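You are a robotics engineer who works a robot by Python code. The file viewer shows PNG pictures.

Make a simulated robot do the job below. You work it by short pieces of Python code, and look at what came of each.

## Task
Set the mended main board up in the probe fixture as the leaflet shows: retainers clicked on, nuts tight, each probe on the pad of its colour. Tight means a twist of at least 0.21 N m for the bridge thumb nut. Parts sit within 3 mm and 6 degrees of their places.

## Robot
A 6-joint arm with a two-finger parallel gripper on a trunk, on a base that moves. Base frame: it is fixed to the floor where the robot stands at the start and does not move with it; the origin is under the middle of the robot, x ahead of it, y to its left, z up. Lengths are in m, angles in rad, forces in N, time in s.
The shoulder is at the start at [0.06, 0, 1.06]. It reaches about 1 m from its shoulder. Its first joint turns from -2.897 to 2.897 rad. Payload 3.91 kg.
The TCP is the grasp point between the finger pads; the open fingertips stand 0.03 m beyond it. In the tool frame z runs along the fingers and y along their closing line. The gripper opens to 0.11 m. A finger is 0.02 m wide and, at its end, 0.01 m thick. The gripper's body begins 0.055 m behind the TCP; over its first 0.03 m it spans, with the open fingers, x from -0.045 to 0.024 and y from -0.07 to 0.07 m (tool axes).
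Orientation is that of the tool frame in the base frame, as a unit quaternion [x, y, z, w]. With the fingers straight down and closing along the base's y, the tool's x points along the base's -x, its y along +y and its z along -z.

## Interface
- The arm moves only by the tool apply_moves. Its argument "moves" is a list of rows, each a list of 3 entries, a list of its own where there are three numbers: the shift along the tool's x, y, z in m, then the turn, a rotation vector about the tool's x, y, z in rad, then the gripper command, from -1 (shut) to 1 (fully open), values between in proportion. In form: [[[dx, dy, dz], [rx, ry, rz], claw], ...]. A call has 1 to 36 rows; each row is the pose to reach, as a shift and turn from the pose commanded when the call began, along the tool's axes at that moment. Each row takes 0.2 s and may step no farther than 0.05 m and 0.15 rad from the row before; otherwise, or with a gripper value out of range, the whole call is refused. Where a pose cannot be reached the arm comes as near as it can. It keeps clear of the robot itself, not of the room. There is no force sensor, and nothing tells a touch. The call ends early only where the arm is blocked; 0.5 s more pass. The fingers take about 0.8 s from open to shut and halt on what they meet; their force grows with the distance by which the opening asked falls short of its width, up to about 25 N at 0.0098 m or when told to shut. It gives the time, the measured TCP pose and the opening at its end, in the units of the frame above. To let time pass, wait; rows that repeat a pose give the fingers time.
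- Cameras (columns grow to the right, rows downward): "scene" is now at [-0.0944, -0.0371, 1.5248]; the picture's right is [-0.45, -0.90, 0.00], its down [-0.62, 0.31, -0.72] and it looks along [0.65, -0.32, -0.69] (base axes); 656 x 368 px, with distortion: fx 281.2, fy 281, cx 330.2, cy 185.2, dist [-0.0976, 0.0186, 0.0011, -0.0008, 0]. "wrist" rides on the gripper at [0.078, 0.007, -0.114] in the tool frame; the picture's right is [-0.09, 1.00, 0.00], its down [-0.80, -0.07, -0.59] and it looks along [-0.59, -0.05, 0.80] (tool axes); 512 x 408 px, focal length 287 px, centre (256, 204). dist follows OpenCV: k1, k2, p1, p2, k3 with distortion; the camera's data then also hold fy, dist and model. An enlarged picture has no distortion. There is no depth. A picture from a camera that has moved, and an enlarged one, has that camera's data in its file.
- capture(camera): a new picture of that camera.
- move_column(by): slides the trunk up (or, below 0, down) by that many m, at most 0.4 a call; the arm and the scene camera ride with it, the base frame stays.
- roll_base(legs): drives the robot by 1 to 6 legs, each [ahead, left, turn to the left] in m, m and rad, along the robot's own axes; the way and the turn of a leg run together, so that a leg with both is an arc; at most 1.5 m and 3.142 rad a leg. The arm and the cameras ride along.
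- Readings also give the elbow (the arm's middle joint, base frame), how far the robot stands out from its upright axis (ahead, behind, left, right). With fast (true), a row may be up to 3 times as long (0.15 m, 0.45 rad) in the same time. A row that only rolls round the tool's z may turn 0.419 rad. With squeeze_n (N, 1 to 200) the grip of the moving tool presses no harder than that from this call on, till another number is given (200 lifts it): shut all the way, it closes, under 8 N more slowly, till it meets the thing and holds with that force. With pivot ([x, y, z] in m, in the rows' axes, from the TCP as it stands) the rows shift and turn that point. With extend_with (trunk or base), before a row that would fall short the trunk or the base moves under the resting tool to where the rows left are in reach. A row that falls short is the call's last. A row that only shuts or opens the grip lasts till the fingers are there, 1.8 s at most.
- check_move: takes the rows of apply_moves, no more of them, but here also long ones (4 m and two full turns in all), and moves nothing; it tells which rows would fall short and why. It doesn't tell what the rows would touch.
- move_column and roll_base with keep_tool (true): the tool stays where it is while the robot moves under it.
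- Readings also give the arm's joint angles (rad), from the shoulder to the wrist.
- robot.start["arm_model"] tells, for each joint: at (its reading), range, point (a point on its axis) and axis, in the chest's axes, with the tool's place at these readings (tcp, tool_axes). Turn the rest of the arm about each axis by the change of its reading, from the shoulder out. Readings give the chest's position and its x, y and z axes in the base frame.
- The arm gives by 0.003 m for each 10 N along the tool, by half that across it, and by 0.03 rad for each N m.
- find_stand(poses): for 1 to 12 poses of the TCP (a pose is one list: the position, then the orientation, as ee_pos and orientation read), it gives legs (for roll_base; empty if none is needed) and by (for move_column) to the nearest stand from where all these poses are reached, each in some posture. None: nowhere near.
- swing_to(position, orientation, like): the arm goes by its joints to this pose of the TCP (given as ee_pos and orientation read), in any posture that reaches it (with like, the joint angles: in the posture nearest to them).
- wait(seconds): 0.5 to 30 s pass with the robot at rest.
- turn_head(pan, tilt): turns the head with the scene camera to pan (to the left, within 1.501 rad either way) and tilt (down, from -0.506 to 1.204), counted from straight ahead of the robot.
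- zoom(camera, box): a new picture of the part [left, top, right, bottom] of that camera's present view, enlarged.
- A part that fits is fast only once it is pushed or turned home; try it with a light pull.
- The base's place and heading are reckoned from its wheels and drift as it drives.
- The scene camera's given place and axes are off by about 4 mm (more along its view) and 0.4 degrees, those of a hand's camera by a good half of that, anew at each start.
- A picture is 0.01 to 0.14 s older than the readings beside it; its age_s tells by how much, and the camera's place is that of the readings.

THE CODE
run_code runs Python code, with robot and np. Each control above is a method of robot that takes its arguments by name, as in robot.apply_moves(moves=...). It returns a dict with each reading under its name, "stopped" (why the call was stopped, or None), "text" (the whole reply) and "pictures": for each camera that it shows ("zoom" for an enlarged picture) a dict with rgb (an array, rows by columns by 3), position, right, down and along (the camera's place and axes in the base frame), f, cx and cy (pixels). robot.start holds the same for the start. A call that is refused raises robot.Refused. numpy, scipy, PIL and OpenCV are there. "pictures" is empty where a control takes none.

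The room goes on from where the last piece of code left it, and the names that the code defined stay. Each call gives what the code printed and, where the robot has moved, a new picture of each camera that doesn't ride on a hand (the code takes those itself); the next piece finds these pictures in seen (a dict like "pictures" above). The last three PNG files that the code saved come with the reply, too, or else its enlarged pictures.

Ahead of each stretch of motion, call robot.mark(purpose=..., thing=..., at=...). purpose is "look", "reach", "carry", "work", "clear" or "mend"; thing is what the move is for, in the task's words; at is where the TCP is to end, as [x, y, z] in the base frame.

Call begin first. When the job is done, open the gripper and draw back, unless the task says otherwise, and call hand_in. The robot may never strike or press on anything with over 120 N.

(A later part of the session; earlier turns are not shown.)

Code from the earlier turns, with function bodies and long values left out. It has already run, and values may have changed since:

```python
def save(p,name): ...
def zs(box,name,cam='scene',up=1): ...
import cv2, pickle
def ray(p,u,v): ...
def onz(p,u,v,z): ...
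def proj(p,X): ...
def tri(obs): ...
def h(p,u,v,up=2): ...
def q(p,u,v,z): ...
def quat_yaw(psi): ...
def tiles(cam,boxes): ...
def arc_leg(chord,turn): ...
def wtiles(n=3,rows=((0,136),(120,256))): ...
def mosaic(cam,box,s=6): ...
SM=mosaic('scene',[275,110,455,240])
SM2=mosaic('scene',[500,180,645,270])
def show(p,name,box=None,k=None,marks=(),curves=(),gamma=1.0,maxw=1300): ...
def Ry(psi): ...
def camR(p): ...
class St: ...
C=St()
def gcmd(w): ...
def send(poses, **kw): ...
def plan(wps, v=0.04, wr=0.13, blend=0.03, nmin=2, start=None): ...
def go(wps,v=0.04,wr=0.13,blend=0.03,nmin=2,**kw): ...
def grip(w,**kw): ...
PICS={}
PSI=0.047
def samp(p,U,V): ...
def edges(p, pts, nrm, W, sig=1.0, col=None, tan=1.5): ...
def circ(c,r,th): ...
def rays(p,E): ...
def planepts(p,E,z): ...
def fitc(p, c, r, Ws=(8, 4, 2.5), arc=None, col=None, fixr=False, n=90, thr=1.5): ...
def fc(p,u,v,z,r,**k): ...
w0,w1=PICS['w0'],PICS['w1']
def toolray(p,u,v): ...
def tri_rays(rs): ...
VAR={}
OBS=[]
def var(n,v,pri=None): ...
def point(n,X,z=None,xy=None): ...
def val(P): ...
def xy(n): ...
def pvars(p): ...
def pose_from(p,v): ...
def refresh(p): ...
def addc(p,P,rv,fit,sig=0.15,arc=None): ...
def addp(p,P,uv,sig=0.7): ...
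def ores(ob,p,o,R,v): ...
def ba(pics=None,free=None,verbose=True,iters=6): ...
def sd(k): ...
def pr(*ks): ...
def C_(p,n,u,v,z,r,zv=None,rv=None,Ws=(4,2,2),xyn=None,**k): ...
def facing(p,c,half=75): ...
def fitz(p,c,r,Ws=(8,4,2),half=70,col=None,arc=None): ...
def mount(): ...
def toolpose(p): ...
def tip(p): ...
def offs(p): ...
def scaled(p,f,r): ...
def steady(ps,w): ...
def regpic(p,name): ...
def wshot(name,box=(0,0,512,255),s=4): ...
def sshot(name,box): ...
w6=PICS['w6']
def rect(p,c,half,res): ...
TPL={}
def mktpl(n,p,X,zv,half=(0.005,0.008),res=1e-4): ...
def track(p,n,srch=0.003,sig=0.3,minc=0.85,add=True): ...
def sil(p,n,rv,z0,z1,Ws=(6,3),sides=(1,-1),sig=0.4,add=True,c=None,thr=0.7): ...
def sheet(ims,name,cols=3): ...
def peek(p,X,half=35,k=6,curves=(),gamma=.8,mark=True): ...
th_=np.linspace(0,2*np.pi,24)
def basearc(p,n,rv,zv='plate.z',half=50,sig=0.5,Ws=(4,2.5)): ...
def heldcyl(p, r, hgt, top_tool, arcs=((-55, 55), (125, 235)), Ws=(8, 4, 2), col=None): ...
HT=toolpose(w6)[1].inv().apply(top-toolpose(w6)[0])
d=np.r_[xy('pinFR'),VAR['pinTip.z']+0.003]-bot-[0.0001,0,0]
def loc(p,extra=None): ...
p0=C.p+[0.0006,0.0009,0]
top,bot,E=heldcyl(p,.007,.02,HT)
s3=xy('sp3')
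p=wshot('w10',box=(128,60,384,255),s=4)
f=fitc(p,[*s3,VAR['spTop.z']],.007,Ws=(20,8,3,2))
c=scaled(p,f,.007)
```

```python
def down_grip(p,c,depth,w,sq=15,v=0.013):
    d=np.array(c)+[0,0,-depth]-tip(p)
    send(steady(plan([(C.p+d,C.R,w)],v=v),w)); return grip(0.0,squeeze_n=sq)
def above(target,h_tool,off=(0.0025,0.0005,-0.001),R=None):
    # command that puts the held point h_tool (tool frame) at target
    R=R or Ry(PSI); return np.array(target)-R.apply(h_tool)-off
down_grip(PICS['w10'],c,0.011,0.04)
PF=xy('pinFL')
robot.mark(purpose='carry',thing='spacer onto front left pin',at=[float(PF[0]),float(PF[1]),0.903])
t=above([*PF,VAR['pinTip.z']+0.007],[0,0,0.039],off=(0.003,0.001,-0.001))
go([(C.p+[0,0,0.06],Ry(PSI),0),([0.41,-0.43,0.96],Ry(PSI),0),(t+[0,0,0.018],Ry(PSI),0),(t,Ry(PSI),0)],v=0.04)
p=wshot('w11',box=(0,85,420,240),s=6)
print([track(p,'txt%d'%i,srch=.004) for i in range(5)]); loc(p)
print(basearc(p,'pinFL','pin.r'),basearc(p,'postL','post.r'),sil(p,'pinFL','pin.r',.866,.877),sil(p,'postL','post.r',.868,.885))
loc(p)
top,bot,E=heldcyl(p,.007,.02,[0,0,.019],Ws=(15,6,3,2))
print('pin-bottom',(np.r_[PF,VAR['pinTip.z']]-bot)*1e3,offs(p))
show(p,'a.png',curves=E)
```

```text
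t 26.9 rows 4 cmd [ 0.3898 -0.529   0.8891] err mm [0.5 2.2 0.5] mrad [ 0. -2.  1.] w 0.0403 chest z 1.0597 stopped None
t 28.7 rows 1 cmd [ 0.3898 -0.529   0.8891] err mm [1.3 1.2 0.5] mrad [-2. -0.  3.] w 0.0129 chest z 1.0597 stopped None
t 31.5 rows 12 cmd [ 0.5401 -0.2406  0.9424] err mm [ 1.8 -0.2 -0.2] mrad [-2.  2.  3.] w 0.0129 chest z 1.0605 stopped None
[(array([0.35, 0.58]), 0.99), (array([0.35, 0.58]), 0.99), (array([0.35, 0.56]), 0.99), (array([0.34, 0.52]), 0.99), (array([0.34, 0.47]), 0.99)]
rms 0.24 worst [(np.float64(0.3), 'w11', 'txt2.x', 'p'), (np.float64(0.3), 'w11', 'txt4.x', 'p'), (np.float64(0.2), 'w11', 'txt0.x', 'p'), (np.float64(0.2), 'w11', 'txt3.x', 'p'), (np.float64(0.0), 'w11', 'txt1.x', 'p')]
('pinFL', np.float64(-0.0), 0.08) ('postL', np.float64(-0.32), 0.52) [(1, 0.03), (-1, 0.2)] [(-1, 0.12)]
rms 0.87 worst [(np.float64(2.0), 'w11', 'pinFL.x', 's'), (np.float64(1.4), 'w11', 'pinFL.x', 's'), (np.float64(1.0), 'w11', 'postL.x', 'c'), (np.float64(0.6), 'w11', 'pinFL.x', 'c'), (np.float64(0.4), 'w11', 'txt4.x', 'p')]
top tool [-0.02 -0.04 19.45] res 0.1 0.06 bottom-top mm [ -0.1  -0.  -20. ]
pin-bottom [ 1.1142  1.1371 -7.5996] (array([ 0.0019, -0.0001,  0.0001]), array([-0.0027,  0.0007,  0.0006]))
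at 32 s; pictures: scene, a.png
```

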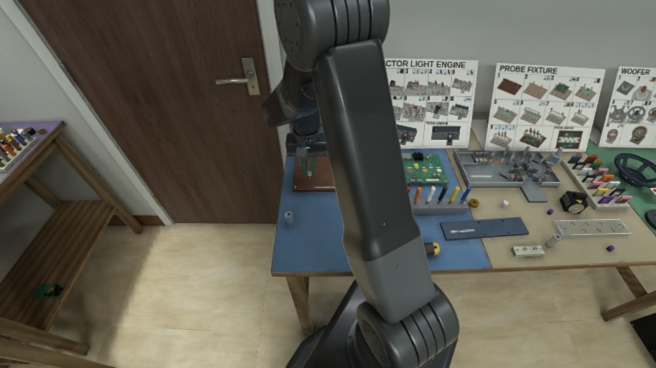

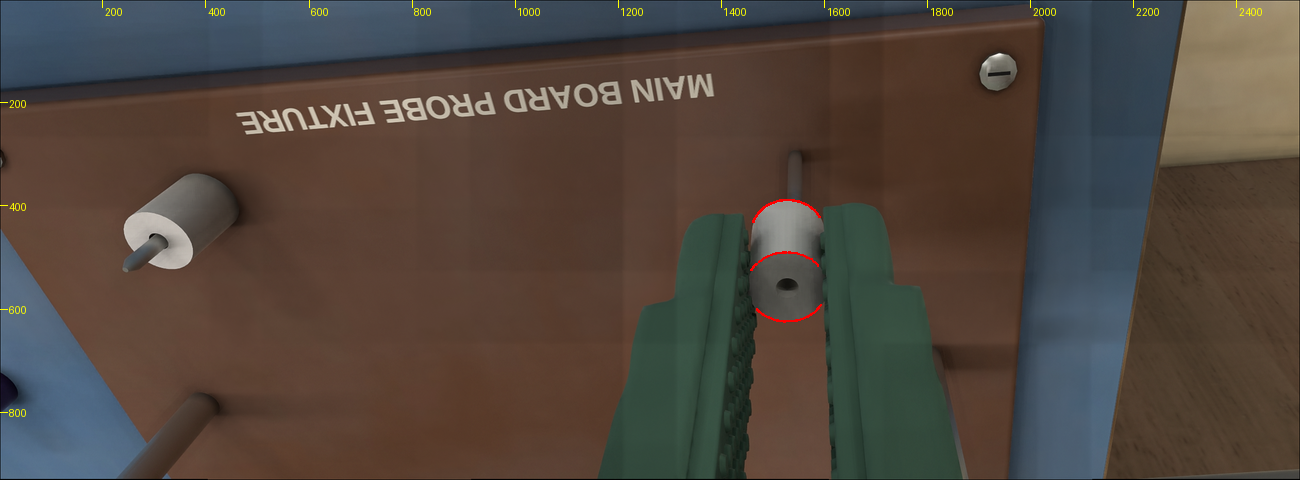

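```python
print(basearc(p,'postR','post.r'),sil(p,'postR','post.r',.868,.885))
addp(p,point('scFL',[0,0,0],'screw.z'),(1938,142),2)
HT=toolpose(p)[1].inv().apply(top-toolpose(p)[0])
def meas_pin(name,pin,box,extra=None):
    p=wshot(name,box=box,s=6)
    print([track(p,n) for n in TPL if n.startswith('txt')]); 
    if any(o['pic']==name for o in OBS): loc(p)
    if extra: extra(p)
    print(basearc(p,pin,'pin.r',Ws=(8,4,2.5)),sil(p,pin,'pin.r',.866,.875)); loc(p)
    top,bot,E=heldcyl(p,.007,.02,HT)
    e=np.r_[xy(pin),VAR['pinTip.z']]-(bot*.7+np.r_[top[:2],bot[2]]*.3); print('pin-bottom',e*1e3,offs(p)); return p,e
d=np.r_[PF,VAR['pinTip.z']+0.002]-bot
go([(C.p+d,Ry(PSI),0)],v=0.012)
p,e=meas_pin('w12','pinFL',(85,85,340,220))
def slide_on(e,depth,first=(0.0008,0.0025,0.005,0.009),v=0.008):
    p0=C.p+[e[0],e[1],0]; D=depth-e[2]
    dz=list(first)+list(np.linspace(first[-1],D,max(2,int(np.ceil((D-first[-1])/v))+1))[1:])
    return send([(p0+[0,0,-z],C.R,0) for z in dz])
if np.linalg.norm(e[:2])<1.0e-3:
    slide_on(e*[.8,.8,1],VAR['pinTip.z']-VAR['plate.z']-0.0003)
    p=wshot('w13',box=(200,130,312,225),s=4); show(p,'a.png',k=2)
```

```text
('postR', np.float64(-0.06), 0.13) [(1, 0.08), (-1, 0.05)]
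t 32.2 rows 2 cmd [ 0.5412 -0.2394  0.9368] err mm [1.  0.9 0.2] mrad [-2. -0.  3.] w 0.0129 chest z 1.0605 stopped None
[None, None, (array([ 0.89, -0.31]), 1.0), (array([ 0.86, -0.28]), 0.99), (array([ 0.84, -0.27]), 0.99)]
rms 0.09 worst [(np.float64(0.1), 'w12', 'txt4.x', 'p'), (np.float64(0.1), 'w12', 'txt2.x', 'p'), (np.float64(0.0), 'w12', 'txt3.x', 'p')]
('pinFL', np.float64(0.03), 0.25) [(1, 0.06), (-1, 0.16)]
rms 0.96 worst [(np.float64(1.9), 'w12', 'pinFL.x', 's'), (np.float64(1.3), 'w12', 'pinFL.x', 's'), (np.float64(0.4), 'w12', 'txt4.x', 'p'), (np.float64(0.2), 'w12', 'txt2.x', 'p'), (np.float64(0.1), 'w12', 'pinFL.x', 'c')]
top tool [-0.04 -0.04 19.48] res 0.09 0.06 bottom-top mm [ -0.12  -0.01 -20.  ]
pin-bottom [ 0.2648 -0.6167 -1.6809] (array([ 0.0016,  0.0005, -0.0002]), array([-0.0036,  0.0019,  0.0005]))
t 34.2 rows 8 cmd [ 0.5414 -0.2399  0.9036] err mm [ 1.3  1.2 -1.2] mrad [-4.  2.  1.] w 0.0124 chest z 1.0605 stopped None
at 34 s; pictures: scene, a.png
```

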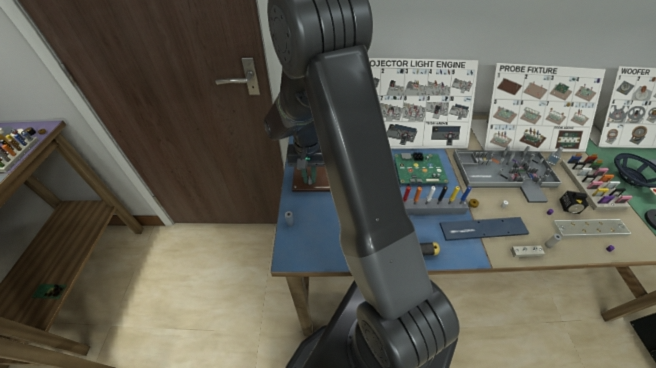

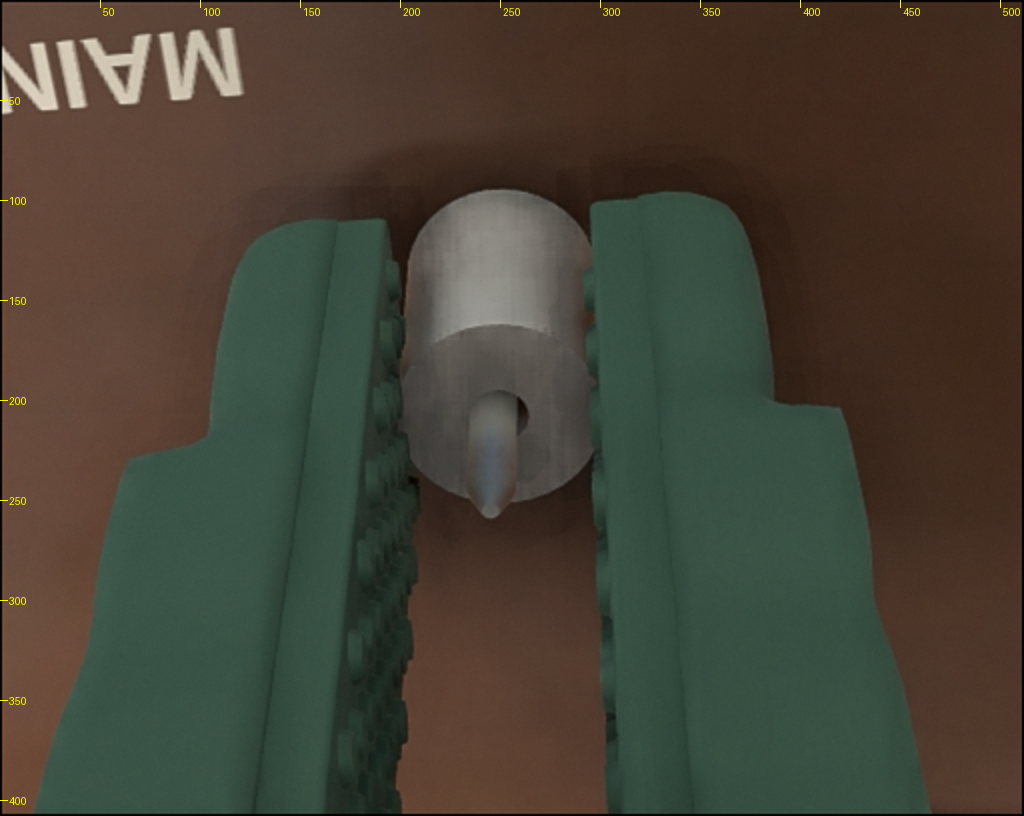

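```python
grip(0.04)
s1=xy('sp1')
robot.mark(purpose='reach',thing='spacer',at=[float(s1[0]),float(s1[1]),0.888])
go([(C.p+[0,0,0.095],Ry(PSI),.04),([s1[0]-.003,s1[1],0.998],Ry(PSI),.04),([s1[0]-.003,s1[1],0.94],Ry(PSI),.04)],v=0.04)
p=wshot('w14',box=(0,0,384,255),s=4); show(p,'b.png',marks=[proj(p,[*s1,VAR['spTop.z']])])
f=fitc(p,[*s1,VAR['spTop.z']],.007,Ws=(20,8,3,2)); c=scaled(p,f,.007); print(c,f['res'],(c-tip(p))*1e3,offs(p))
```

```text
t 34.9 rows 1 cmd [ 0.5414 -0.2399  0.9036] err mm [ 1.8  1.8 -1.9] mrad [-2.  4.  3.] w 0.0404 chest z 1.0605 stopped None
t 38.0 rows 10 cmd [ 0.7169 -0.1725  0.94  ] err mm [-0.2  0.9 -0.3] mrad [-2.  4.  1.] w 0.0404 chest z 1.0602 stopped None
[ 0.7197 -0.1726  0.8692] 0.039724397638580905 [  1.7872  -0.2358 -39.8451] (array([ 0.001 ,  0.0001, -0.001 ]), array([-0.0052,  0.005 ,  0.0015]))
at 38 s; pictures: scene, b.png
```

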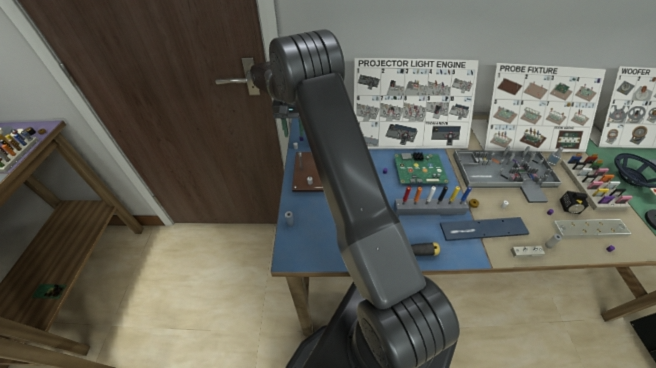

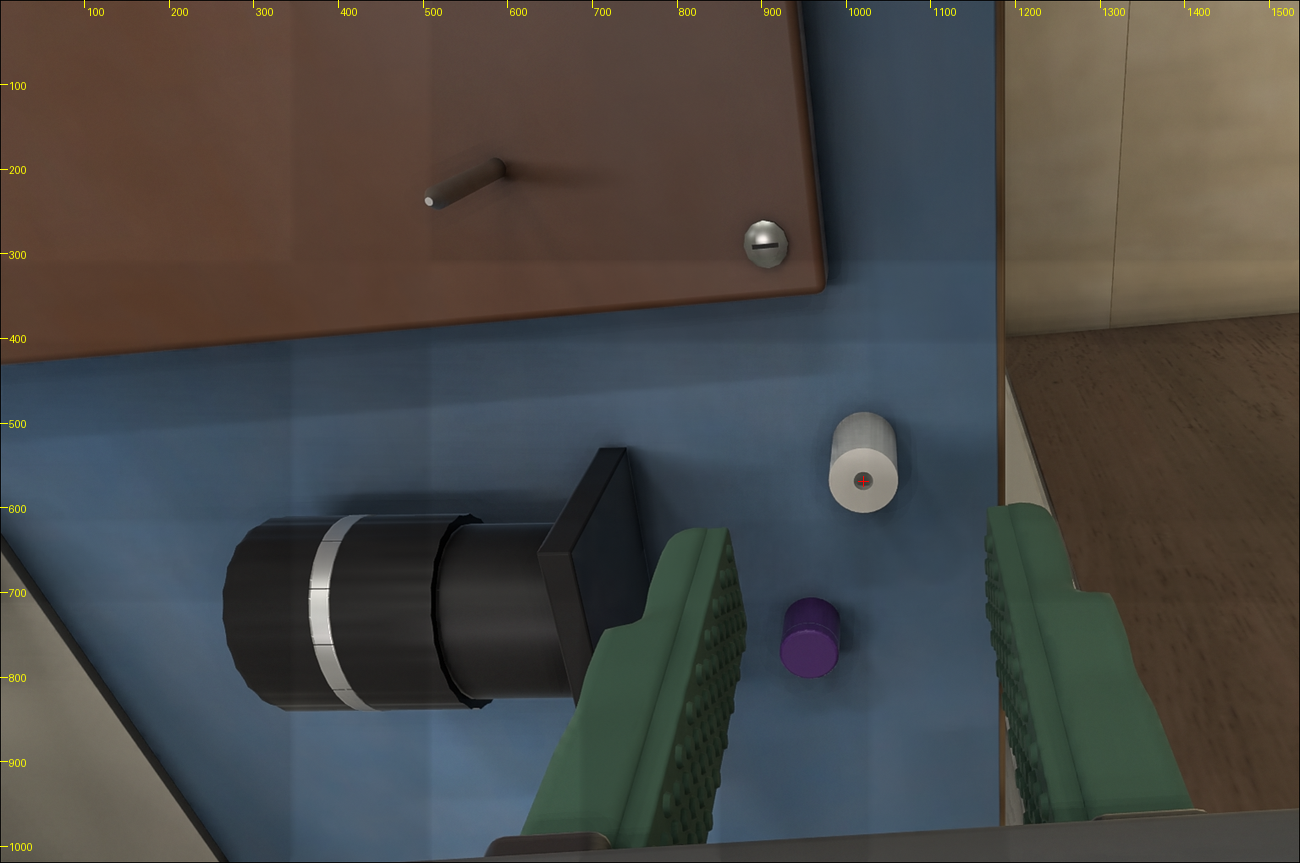

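```python
w14=p
addc(p,point('sp1',[0,0,0],'spTop.z'),'sp.r',f)
def tipfit(p,n,uv=None,Ws=(3,2,1.5)):
    c0=[*xy(n),VAR['pinTip.z']] if uv is None else onz(p,*uv,VAR['pinTip.z'])
    f=fitc(p,c0,.00058,Ws=Ws,col=(-1,-1,-1),fixr=True,n=30); addp(p,point(n,[0,0,0],'pinTip.z'),f['uv'],0.5); return f['uv'],f['res']
print(tipfit(p,'pinBL',(507,238)))
addp(p,point('scBL',onz(p,903,290,VAR['screw.z']),'screw.z'),(903.5,290),1)
fr=C_(p,'ret1',957,771,.863,.0065,zv='retTop.z',rv='ret.r',Ws=(5,3,2))
C_(SM,'ret1',158,177,.863,.0065,zv='retTop.z',rv='ret.r',Ws=(3,2,2))
C_(SM,'ret2',664,371,.863,.0065,zv='retTop.z',rv='ret.r',Ws=(3,2,2))
C_(w0,'ret2',1798,271,.863,.0065,zv='retTop.z',rv='ret.r',Ws=(4,3,2))
C_(w1,'ret2',912,888,.863,.0065,zv='retTop.z',rv='ret.r',Ws=(4,3,2))
C_(w0,'ret3',432,680,.863,.0065,zv='retTop.z',rv='ret.r',Ws=(4,3,2))
C_(SM2,'ret3',353,222,.863,.0065,zv='retTop.z',rv='ret.r',Ws=(3,2,2))
C_(SM2,'ret4',811,470,.863,.0065,zv='retTop.z',rv='ret.r',Ws=(3,2,2))
ba()
print(basearc(p,'pinBL','pin.r'),sil(p,'pinBL','pin.r',.868,.888)); ba()
pr('ret.r','retTop.z','spTop.z','plate.z','pin.r','pinTip.z'); TZ=VAR['spTop.z']-.02
print('ret bottom',fitz(p,[*xy('ret1'),TZ],VAR['ret.r'])['c'])
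b=onz(p,740,528,TZ); print('flange',b,[onz(p,672,652,z) for z in (.89,.9,.91)])
for n in ('pinFL','pinFR','pinBL','pinBR','postL','postR','ret1','ret2','ret3','ret4'): print(n,xy(n))
# finger outline in the tool frame
for uv in [(1240,700),(1313,701),(1347,796),(1410,963)]:
    o_,d_=toolray(p,*uv); print(np.round((o_+d_*(0.0073-o_[0])/d_[0]-[-.0026,-.0013-0+0.02,0])*1e3,1))
```

```text
(array([506.2501, 237.7295]), 0.17788184394492446)
rms 0.78 worst [(np.float64(3.3), 's0', 'pBlack.x', 'c'), (np.float64(2.8), 'w1', 'prYellow.x', 'c'), (np.float64(2.8), 'w0', 'prWhite.x', 'c'), (np.float64(2.6), 's0', 'pBlue.x', 'c'), (np.float64(2.4), 'w0', 'prYellow.x', 'c')]
('pinBL', np.float64(-0.07), 0.05) [(1, 0.17), (-1, 0.03)]
rms 0.83 worst [(np.float64(3.7), 'w14', 'pinBL.x', 's'), (np.float64(3.3), 's0', 'pBlack.x', 'c'), (np.float64(2.8), 'w1', 'prYellow.x', 'c'), (np.float64(2.8), 'w0', 'prWhite.x', 'c'), (np.float64(2.6), 's0', 'pBlue.x', 'c')]
ret.r=6.88(0.01)  retTop.z=863.20(0.76)  spTop.z=868.60(0.74)  plate.z=863.09(0.75)  pin.r=1.57(0.01)  pinTip.z=895.08(0.73)
ret bottom [ 0.7657 -0.1872  0.8485]
flange [ 0.7191 -0.2249  0.8486] [array([ 0.723 , -0.2279,  0.89  ]), array([ 0.7178, -0.2242,  0.9   ]), array([ 0.7126, -0.2205,  0.91  ])]
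pinFL [ 0.5434 -0.2393]
pinFR [ 0.5495 -0.3794]
pinBL [ 0.662  -0.2341]
pinBR [ 0.6666 -0.3525]
postL [ 0.601  -0.2067]
postR [ 0.6099 -0.4068]
ret1 [ 0.7657 -0.1872]
ret2 [ 0.6118 -0.4793]
ret3 [ 0.4611 -0.9777]
ret4 [ 0.3371 -1.1069]
[9.9 7.  1.5]
[ 9.9 15.2  0.1]
[  9.9  14.8 -18.8]
[  9.9  14.6 -43.2]
at 38 s; pictures: none, as the robot has not moved
```

```python
f=fitc(p,[*xy('sp1'),VAR['spTop.z']],.007,Ws=(4,3,2)); c=scaled(p,f,.007)
down_grip(p,c,0.011,0.04,v=0.018)
PF=xy('pinBL')
robot.mark(purpose='carry',thing='spacer onto back left pin',at=[float(PF[0]),float(PF[1]),0.903])
t=above([*PF,VAR['pinTip.z']+0.019],[0,0,0.039],off=(0.001,0.0,-0.001))
go([(C.p+[0,0,0.07],Ry(PSI),0),(t,Ry(PSI),0)],v=0.035)
p=wshot('w15',box=(0,0,420,240),s=6); show(p,'a.png',marks=[proj(p,[*xy(n),VAR[z]]) for n in ('pinBL','pinBR','postL','postR') for z in ('plate.z','pinTip.z')])
```

```text
t 39.4 rows 5 cmd [ 0.7187 -0.1727  0.8891] err mm [ 1.2  1.1 -1.4] mrad [-2.  4.  1.] w 0.0404 chest z 1.0602 stopped None
t 41.6 rows 1 cmd [ 0.7187 -0.1727  0.8891] err mm [ 1.8  0.8 -1.7] mrad [-0.  4.  3.] w 0.0128 chest z 1.0602 stopped None
t 43.2 rows 6 cmd [ 0.661  -0.2341  0.9541] err mm [ 0.2  0.3 -0.8] mrad [-0.  4.  3.] w 0.0128 chest z 1.0602 stopped None
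at 43 s; pictures: scene, a.png
```

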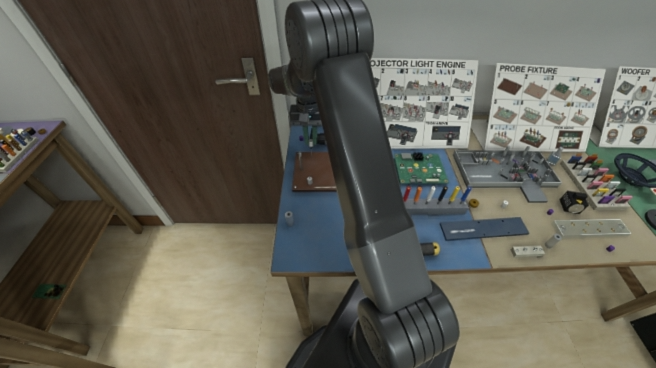

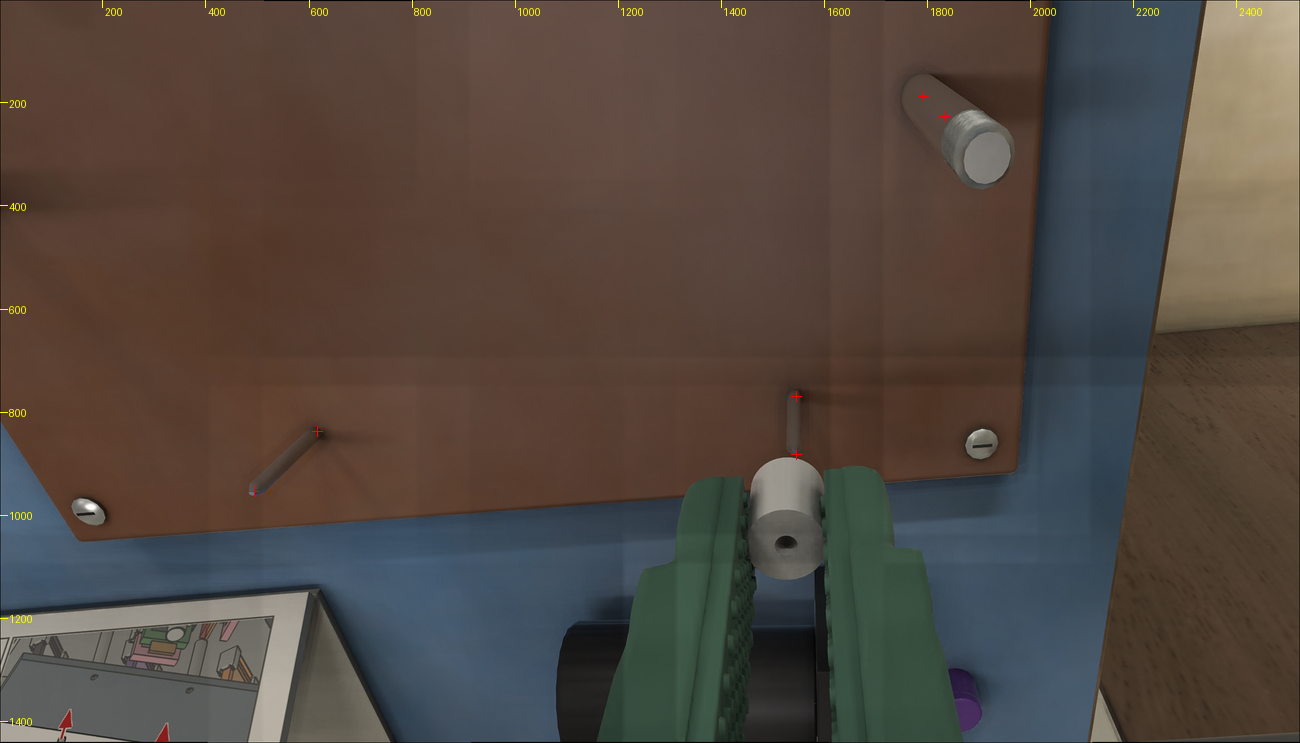

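```python
def slot(p,n,uv=None,add=True):
    P=point(n,onz(p,*uv,VAR['screw.z']) if uv is not None else [0,0,0],'screw.z')
    X=val(P) if uv is None else onz(p,*uv,VAR['screw.z'])
    A=rect(p,X,(0.003,0.004),5e-5)
    if A is None: return None
    g=cv2.GaussianBlur(A.mean(2),(0,0),1.5)
    k=np.zeros((41,111),np.float32); k[:]=1; k[12:29,6:105]=0
    k=cv2.warpAffine(k,cv2.getRotationMatrix2D((55,20),np.degrees(PSI),1),(111,41),borderValue=1); k2=cv2.warpAffine(1-np.pad(np.ones((17,99),np.float32),((12,12),(6,6))),cv2.getRotationMatrix2D((55,20),-np.degrees(PSI),1),(111,41),borderValue=1)
    best=None
    for kk in (k,k2):
        M=cv2.matchTemplate(np.minimum(g,np.percentile(g,55)),kk,cv2.TM_CCOEFF_NORMED); i,j=np.unravel_index(M.argmax(),M.shape)
        if best is None or M.max()>best[0]: best=(M.max(),i,j,M.shape)
    m,i,j,sh=best; Y=X-np.array([i-(sh[0]-1)/2,j-(sh[1]-1)/2,0])*5e-5
    if add and m>0.6: addp(p,P,proj(p,Y),1.2)
    return n,proj(p,Y),round(float(m),2)
w15=p
print(tipfit(p,'pinBR',(487,955),Ws=(5,3,2)),slot(p,'scBL',(1904,863)),slot(p,'scBR',(165,995)))
addp(SM,point('scBR',[0,0,0],'screw.z'),(546.5,272.5),3)
ft=C_(p,'postL',1915,305,VAR['postTop.z'],.003,zv='postTop.z',rv='postTop.r',Ws=(8,4,2))
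loc(p)
print(basearc(p,'pinBL','pin.r'),sil(p,'pinBL','pin.r',.868,.888),basearc(p,'pinBR','pin.r',Ws=(6,3)),sil(p,'pinBR','pin.r',.868,.888),basearc(p,'postL','post.r'))
ba(); pr('postTop.z','postTop.r','plate.z','pinTip.z')
top,bot,E=heldcyl(p,.007,.02,[0,0,.019],Ws=(15,6,3,2)); HT=toolpose(p)[1].inv().apply(top-toolpose(p)[0])
print('pin-bottom',(np.r_[xy('pinBL'),VAR['pinTip.z']]-bot)*1e3,offs(p))
sheet([peek(p,[*xy(n),VAR[z]],half=hf,k=210/hf,curves=[proj(p,circ([*xy(n),VAR[z]],r_,th_))]) for n,z,r_,hf in [('pinBL','plate.z',.0016,35),('pinBL','pinTip.z',.0005,35),('scBL','screw.z',0,35),('pinBR','plate.z',.0016,35),('pinBR','pinTip.z',.0005,35),('postL','postTop.z',.003,105)]],'a.png')
```

```text
(array([487.4203, 956.8106]), 0.24959874785436434) ('scBL', array([1905.7743,  865.1326]), 0.93) ('scBR', array([165.967 , 997.3237]), 0.93)
rms 1.78 worst [(np.float64(3.1), 'w15', 'scBR.x', 'p'), (np.float64(1.3), 'w15', 'pinBR.x', 'p'), (np.float64(1.1), 'w15', 'scBL.x', 'p'), (np.float64(0.4), 'w15', 'postL.x', 'c')]
('pinBL', np.float64(-0.4), 1.65) [(1, 0.05), (-1, 0.37)] ('pinBR', np.float64(0.05), 0.04) [(1, 0.02), (-1, 0.07)] ('postL', np.float64(1.71), 0.15)
rms 0.83 worst [(np.float64(3.3), 's0', 'pBlack.x', 'c'), (np.float64(3.2), 'w14', 'pinBL.x', 's'), (np.float64(2.8), 'w1', 'prYellow.x', 'c'), (np.float64(2.8), 'w0', 'prWhite.x', 'c'), (np.float64(2.6), 's0', 'pBlue.x', 'c')]
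postTop.z=938.39(0.75)  postTop.r=3.00(0.01)  plate.z=862.94(0.73)  pinTip.z=895.02(0.71)
top tool [ 1.69 -0.05 18.39] res 0.1 0.04 bottom-top mm [ -0.12   0.06 -20.  ]
pin-bottom [  2.0458   0.9209 -21.0463] (array([ 0.0005, -0.0012,  0.0004]), array([-0.0017,  0.0029,  0.002 ]))
at 43 s; pictures: a.png
```

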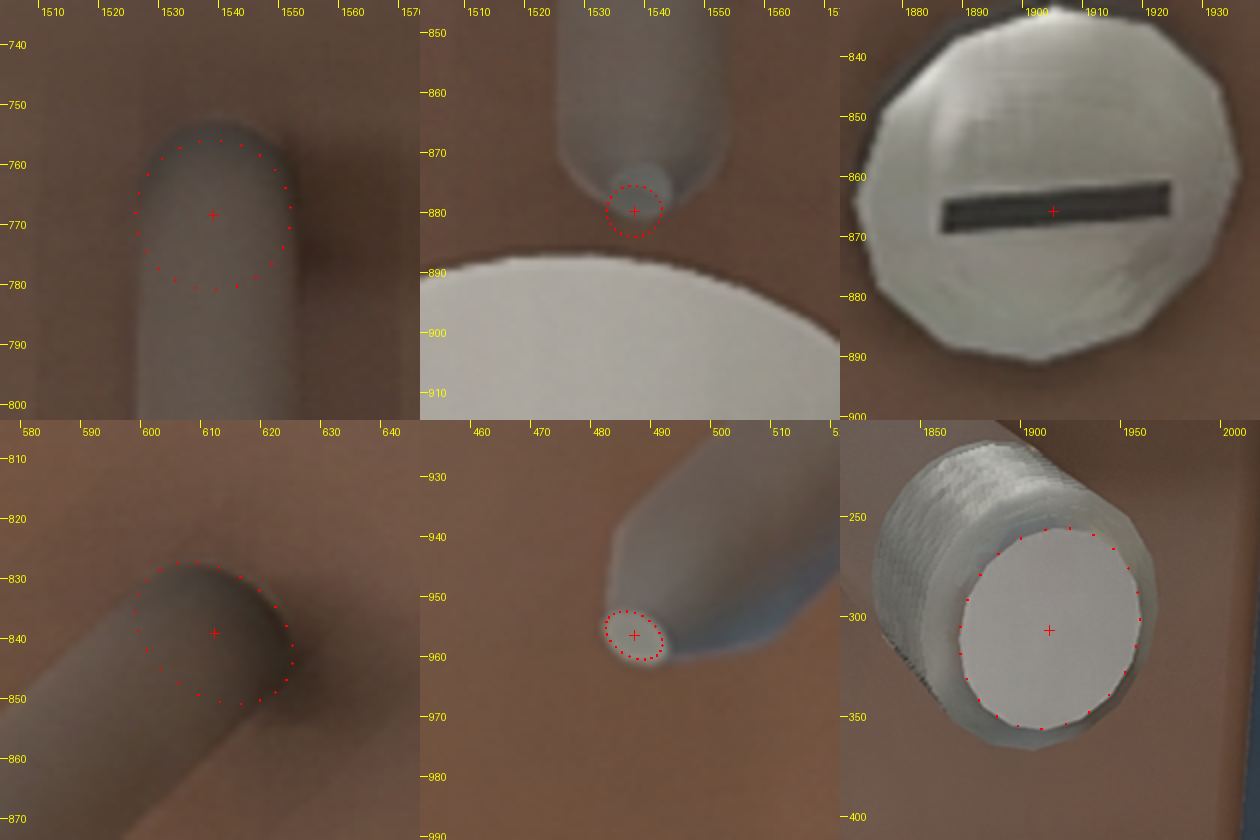

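```python
addp(p,point('pinBL',[0,0,0],'pinTip.z'),(1539.4,876.2),0.5); addp(p,point('pinBL',[0,0,0],'plate.z'),(1539.8,765.2),0.6)
OBS[:]=[o for o in OBS if not (o['pic']=='w14' and o['v'][0] in('scBL.x',)) and not (o['pic']=='w14' and o['t']=='s')]
print(slot(w14,'scBL')); ba()
top,bot,E=heldcyl(p,.007,.02,HT)
PF=xy('pinBL'); d=np.r_[PF,VAR['pinTip.z']+0.002]-bot; print(d*1e3, proj(p,[*PF,VAR['pinTip.z']]))
go([(C.p+d,Ry(PSI),0)],v=0.012)
p,e=meas_pin('w16','pinBL',(170,85,400,220),extra=lambda p:(print(slot(p,'scBL')),loc(p)))
peek(p,[*PF,VAR['plate.z']],120,4,curves=[proj(p,circ([*PF,VAR['plate.z']],.0016,th_))]).save('b.png')
if np.linalg.norm(e[:2])<1.0e-3:
    slide_on(e*[.8,.8,1],VAR['pinTip.z']-VAR['plate.z']-0.0003)
    p=wshot('w17',box=(200,130,312,225),s=4); show(p,'a.png',k=1.5)
```

```text
('scBL', array([903.7864, 290.4827]), 0.87)
rms 0.81 worst [(np.float64(3.5), 'w15', 'pinBL.x', 's'), (np.float64(3.3), 's0', 'pBlack.x', 'c'), (np.float64(2.8), 'w1', 'prYellow.x', 'c'), (np.float64(2.8), 'w0', 'prWhite.x', 'c'), (np.float64(2.6), 's0', 'pBlue.x', 'c')]
top tool [ 1.7  -0.05 18.37] res 0.1 0.04 bottom-top mm [ -0.11   0.06 -20.  ]
[  1.7822   1.0045 -19.3271] [1538.914   876.3468]
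t 44.2 rows 3 cmd [ 0.6628 -0.2331  0.9348] err mm [ 0.2 -0.6  0.1] mrad [-0.  6.  3.] w 0.0128 chest z 1.0602 stopped None
[None, None, None, None, None]
('scBL', array([900.3307, 405.1847]), 0.93)
rms 0.18 worst [(np.float64(0.2), 'w16', 'scBL.x', 'p')]
('pinBL', np.float64(0.82), 0.63) [(1, 0.08), (-1, 0.05)]
rms 0.34 worst [(np.float64(0.4), 'w16', 'pinBL.x', 's'), (np.float64(0.3), 'w16', 'scBL.x', 'p'), (np.float64(0.3), 'w16', 'pinBL.x', 's')]
top tool [ 1.67 -0.06 18.43] res 0.09 0.07 bottom-top mm [ -0.15   0.08 -20.  ]
pin-bottom [-1.1349 -0.8657 -1.132 ] (array([ 0.0017, -0.0004, -0.0003]), array([-0.0011,  0.0041, -0.0003]))
at 44 s; pictures: scene, b.png
```

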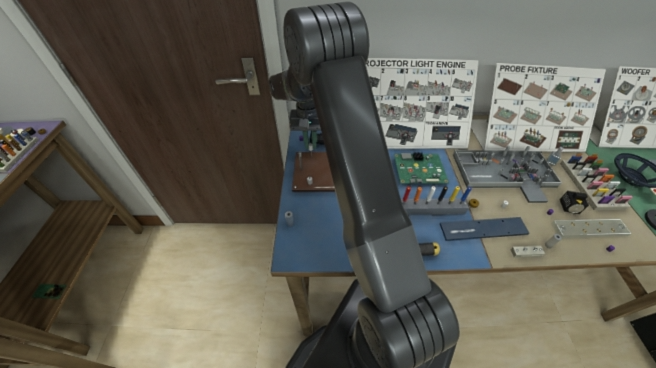

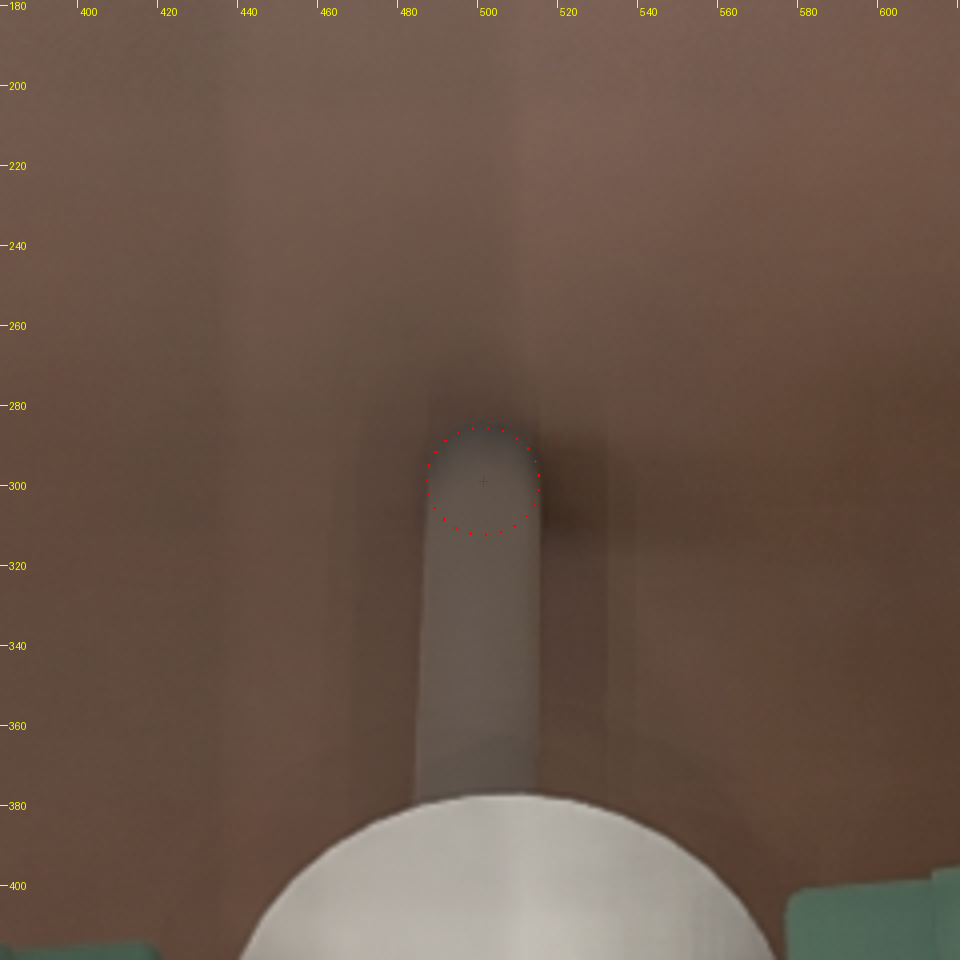

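```python
def postfit(p,n,Ws=(12,6,3,2)):
    f=fitc(p,[*xy(n),VAR['postTop.z']],.003,Ws=Ws,col=(-1,-1,-1))
    if f['res']<0.5 and abs(f['r']-.003)<1e-4: addc(p,point(n,[0,0,0],'postTop.z'),'postTop.r',f,sig=0.3)
    return n,round(f['res'],2),round(f['r']*1e3,3)
p=wshot('w16b',box=(0,0,400,220),s=6)
print(slot(p,'scBL'),slot(p,'scBR'),postfit(p,'postL')); loc(p)
print(tipfit(p,'pinBR'),sil(p,'pinBL','pin.r',.866,.875)); loc(p)
top,bot,E=heldcyl(p,.007,.02,HT); e=np.r_[PF,VAR['pinTip.z']]-bot; print(e*1e3,offs(p))
```

```text
('scBL', array([1920.3307,  915.1847]), 0.93) None ('postL', 0.24, np.float64(2.987))
rms 0.13 worst [(np.float64(0.2), 'w16b', 'scBL.x', 'p'), (np.float64(0.1), 'w16b', 'postL.x', 'c')]
(array([ 361.7579, 1022.5329]), 0.24679828965816109) [(1, 0.08), (-1, 0.03)]
rms 0.24 worst [(np.float64(0.4), 'w16b', 'pinBL.x', 's'), (np.float64(0.3), 'w16b', 'pinBR.x', 'p'), (np.float64(0.2), 'w16b', 'pinBL.x', 's'), (np.float64(0.1), 'w16b', 'scBL.x', 'p'), (np.float64(0.0), 'w16b', 'postL.x', 'c')]
top tool [ 1.67 -0.07 18.43] res 0.09 0.07 bottom-top mm [ -0.14   0.05 -20.  ]
[-1.1277 -0.9316 -1.3519] (array([ 0.0017, -0.0003, -0.    ]), array([-0.0025,  0.0037,  0.0016]))
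at 44 s; pictures: 334_zoom.png, 335_zoom.png, 336_zoom.png
```

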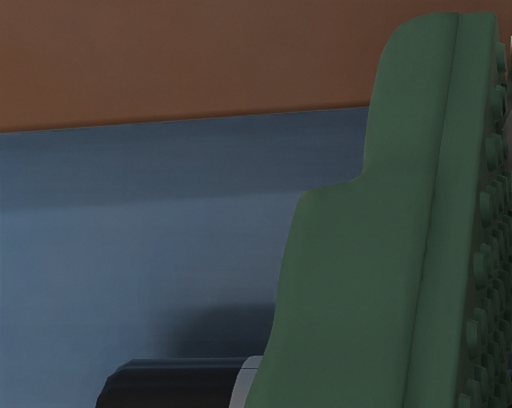

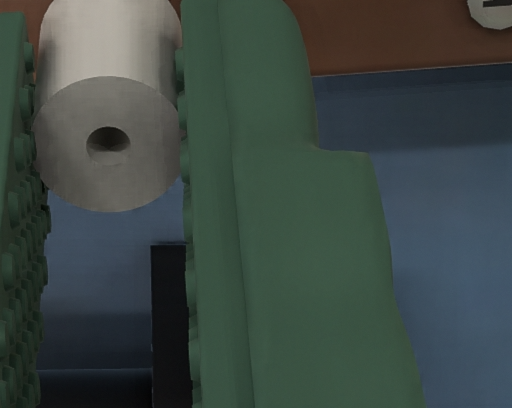

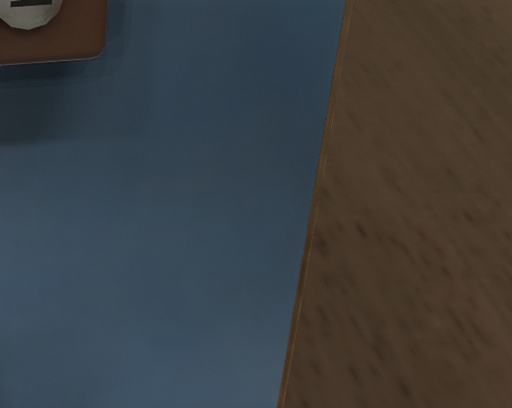

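```python
slide_on(e*[.85,.85,1],VAR['pinTip.z']-VAR['plate.z']-0.0003,first=(0.0002,0.0012,0.003,0.006,0.011))
p=wshot('w17',box=(200,130,312,225),s=4); show(p,'a.png',k=1.5)
```

```text
t 46.2 rows 8 cmd [ 0.6619 -0.2338  0.9016] err mm [-0.1  0.7  0.8] mrad [-0.  6.  3.] w 0.0126 chest z 1.0602 stopped None
at 46 s; pictures: scene, a.png
```

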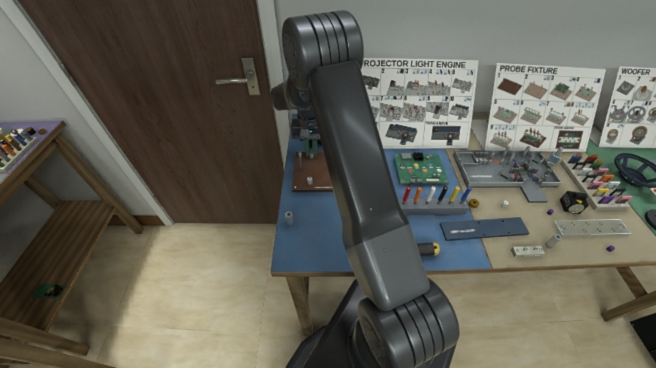

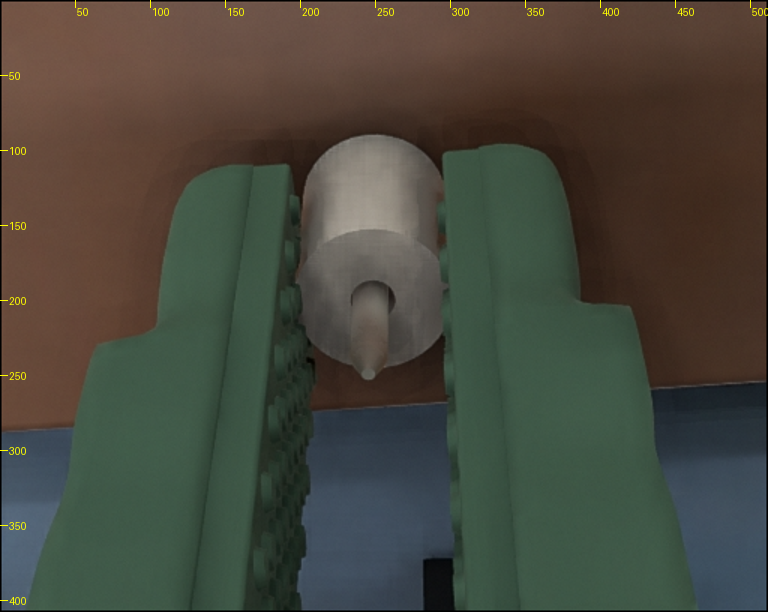

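```python
grip(0.04)
s4=xy('sp4')
robot.mark(purpose='reach',thing='spacer',at=[float(s4[0]),float(s4[1]),0.888])
go([(C.p+[0,0,0.11],Ry(PSI),.04),([0.57,-0.56,1.015],Ry(PSI),.04)],v=0.045)
p=wshot('w18',box=(60,0,512,250),s=5); show(p,'a.png')
go([([s4[0],s4[1],1.0],Ry(PSI),.04),([s4[0],s4[1],0.925],Ry(PSI),.04)],v=0.045)
p=wshot('w19',box=(0,60,512,255),s=4); show(p,'b.png',marks=[proj(p,[*s4,VAR['spTop.z']])])
f=fitc(p,[*s4,VAR['spTop.z']],.007,Ws=(20,8,3,2)); c=scaled(p,f,.007); print(c,f['res'],(c-tip(p))*1e3,offs(p))
```

```text
t 46.9 rows 1 cmd [ 0.6619 -0.2338  0.9016] err mm [0.1 1.2 0.8] mrad [-2.  8.  3.] w 0.0403 chest z 1.0602 stopped None
t 50.4 rows 12 cmd [ 0.57  -0.56   1.015] err mm [ 1.4  1.5 -0.7] mrad [-0.  4. -1.] w 0.0403 chest z 1.0603 stopped None
t 53.5 rows 10 cmd [ 0.4834 -0.8351  0.925 ] err mm [-0.3  1.  -0.4] mrad [-0.  4. -1.] w 0.0403 chest z 1.0597 stopped None
[ 0.4852 -0.8336  0.8688] 0.06319529596834704 [  0.1894   0.9054 -23.9801] (array([ 0.0016,  0.0007, -0.0022]), array([0.0009, 0.0014, 0.0005]))
at 54 s; pictures: scene, a.png, b.png
```

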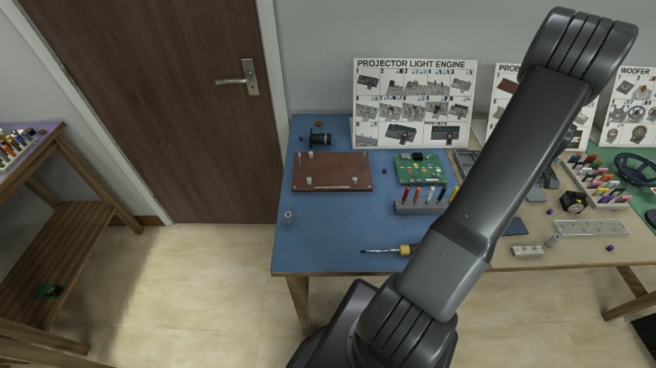

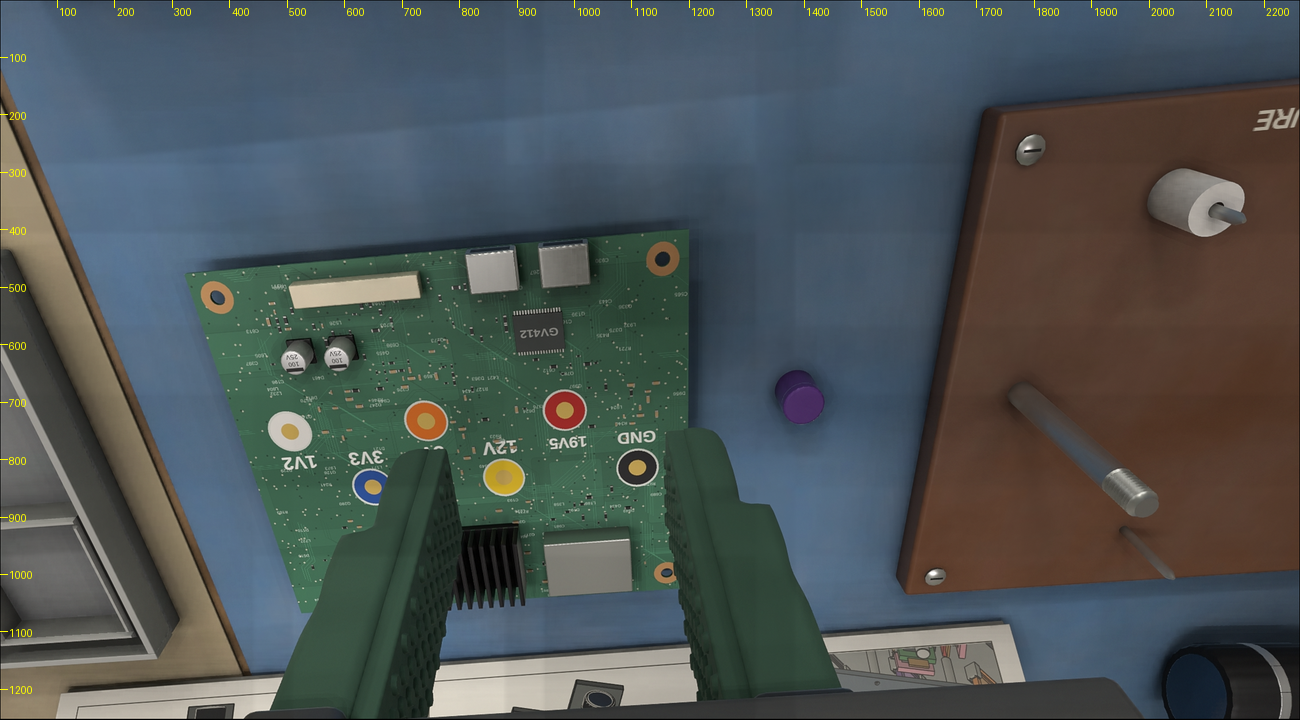

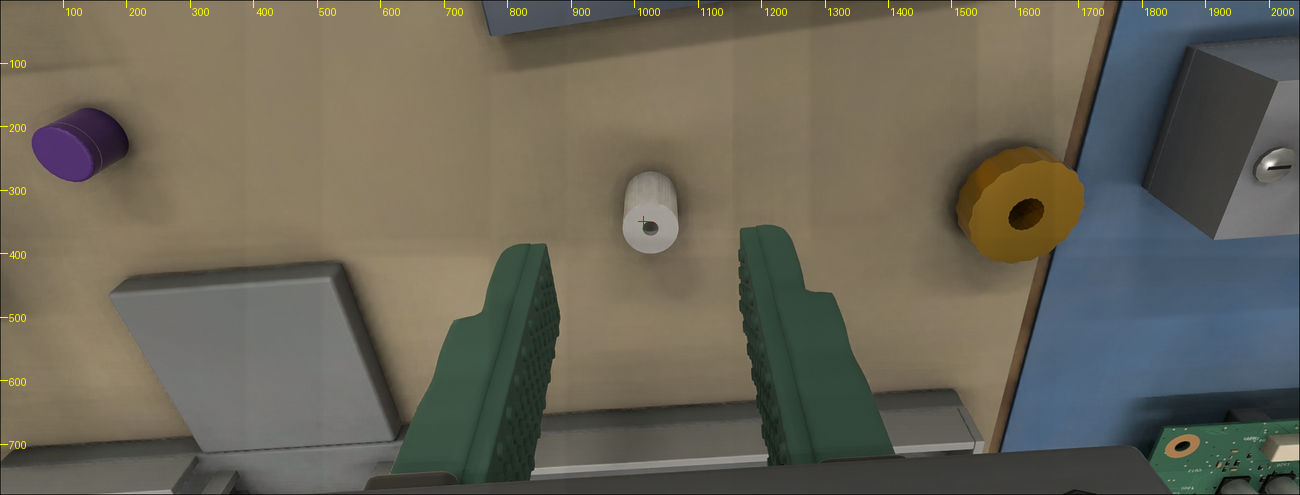

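```python
w18,w19=PICS['w18'],PICS['w19']
down_grip(p,c,0.011,0.04,v=0.014)
PF=xy('pinBR')
robot.mark(purpose='carry',thing='spacer onto back right pin',at=[float(PF[0]),float(PF[1]),0.903])
t=above([*PF,VAR['pinTip.z']+0.008],[0,0,0.039],off=(0.0015,0.0,-0.001))
go([(C.p+[0,0,0.125],Ry(PSI),0),([t[0],t[1],1.005],Ry(PSI),0),(t,Ry(PSI),0)],v=0.045,blend=0.04)
# add the pictures taken on the way
addc(w19,point('sp4',[0,0,0],'spTop.z'),'sp.r',f)
C_(w19,'ret3',106,242,VAR['retTop.z'],.0065,zv='retTop.z',rv='ret3.r',Ws=(5,3,2))
C_(w19,'nut2',1617,336,VAR['nutTop.z'],.0042,zv='nutTop.z',rv='nuthole.r',Ws=(5,3,2))
zb=VAR['board0.z']
C_(w19,'bFR',1862,701,zb,.005,zv='board0.z',rv='ring.r',col=(-1,0,0),Ws=(4,2,1.5))
for n,r_,uv in [('bFR',.005,(378,517)),('bFL',.005,(1153,450)),('pWhite',.0076,(504,749)),('pOrange',.0076,(742,732)),('pRed',.0076,(983,713)),('pYellow',.0076,(877,830)),('pBlack',.0076,(1109,813))]:
    C_(w18,n,*uv,zb,r_,zv='board0.z',rv='ring.r' if n[0]=='b' else 'pad.r',col=(-1,0,0),Ws=(3,2,1.5))
C_(w18,'ret2',1396,704,VAR['retTop.z'],.0068,zv='retTop.z',rv='ret.r',Ws=(4,3,2))
print(slot(w18,'scFR',(1797,261)),slot(w18,'scBR',(1628,1003))); loc(w18)
print(basearc(w18,'postR','post.r'),sil(w18,'postR','post.r',.868,.91),tipfit(w18,'pinBR'),tipfit(w18,'pinFR'))
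p=wshot('w20',box=(60,0,512,220),s=6); w20=p
print(slot(p,'scBR'),postfit(p,'postR',Ws=(20,10,4,2))); ba()
show(p,'a.png',marks=[proj(p,[*xy(n),VAR[z]]) for n in ('pinBL','pinBR','postR') for z in ('plate.z','pinTip.z')])
```

```text
t 54.8 rows 4 cmd [ 0.4836 -0.8342  0.89  ] err mm [ 0.7 -1.5 -0.1] mrad [ 2.  4. -1.] w 0.0403 chest z 1.0597 stopped None
t 56.8 rows 1 cmd [ 0.4836 -0.8342  0.89  ] err mm [ 0.5 -1.5  0.4] mrad [-2.  2. -1.] w 0.0133 chest z 1.0597 stopped None
t 61.4 rows 17 cmd [ 0.6655 -0.3528  0.9429] err mm [-0.9  0.8 -1.5] mrad [-4.  4.  1.] w 0.0133 chest z 1.0602 stopped None
('scFR', array([1797.1289,  261.6693]), 0.82) ('scBR', array([1629.5615, 1006.1625]), 0.9)
rms 1.87 worst [(np.float64(3.1), 'w18', 'pRed.x', 'c'), (np.float64(2.8), 'w18', 'pOrange.x', 'c'), (np.float64(2.3), 'w18', 'pWhite.x', 'c'), (np.float64(2.1), 'w18', 'scBR.x', 'p'), (np.float64(1.8), 'w18', 'pYellow.x', 'c')]
('postR', np.float64(-0.12), 0.1) [(1, 0.09), (-1, 0.05)] (array([2041.3215, 1005.5208]), 0.09292906130911295) (array([2164.5504,  383.6272]), 0.09451623501350635)
('scBR', array([643.7603, 988.456 ]), 0.74) ('postR', 0.17, np.float64(2.998))
rms 0.83 worst [(np.float64(3.7), 'w15', 'pinBL.x', 's'), (np.float64(3.6), 's0', 'pBlack.x', 'c'), (np.float64(3.0), 's0', 'pBlue.x', 'c'), (np.float64(2.8), 'w0', 'prWhite.x', 'c'), (np.float64(2.8), 'w1', 'prYellow.x', 'c')]
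at 61 s; pictures: scene, a.png
```

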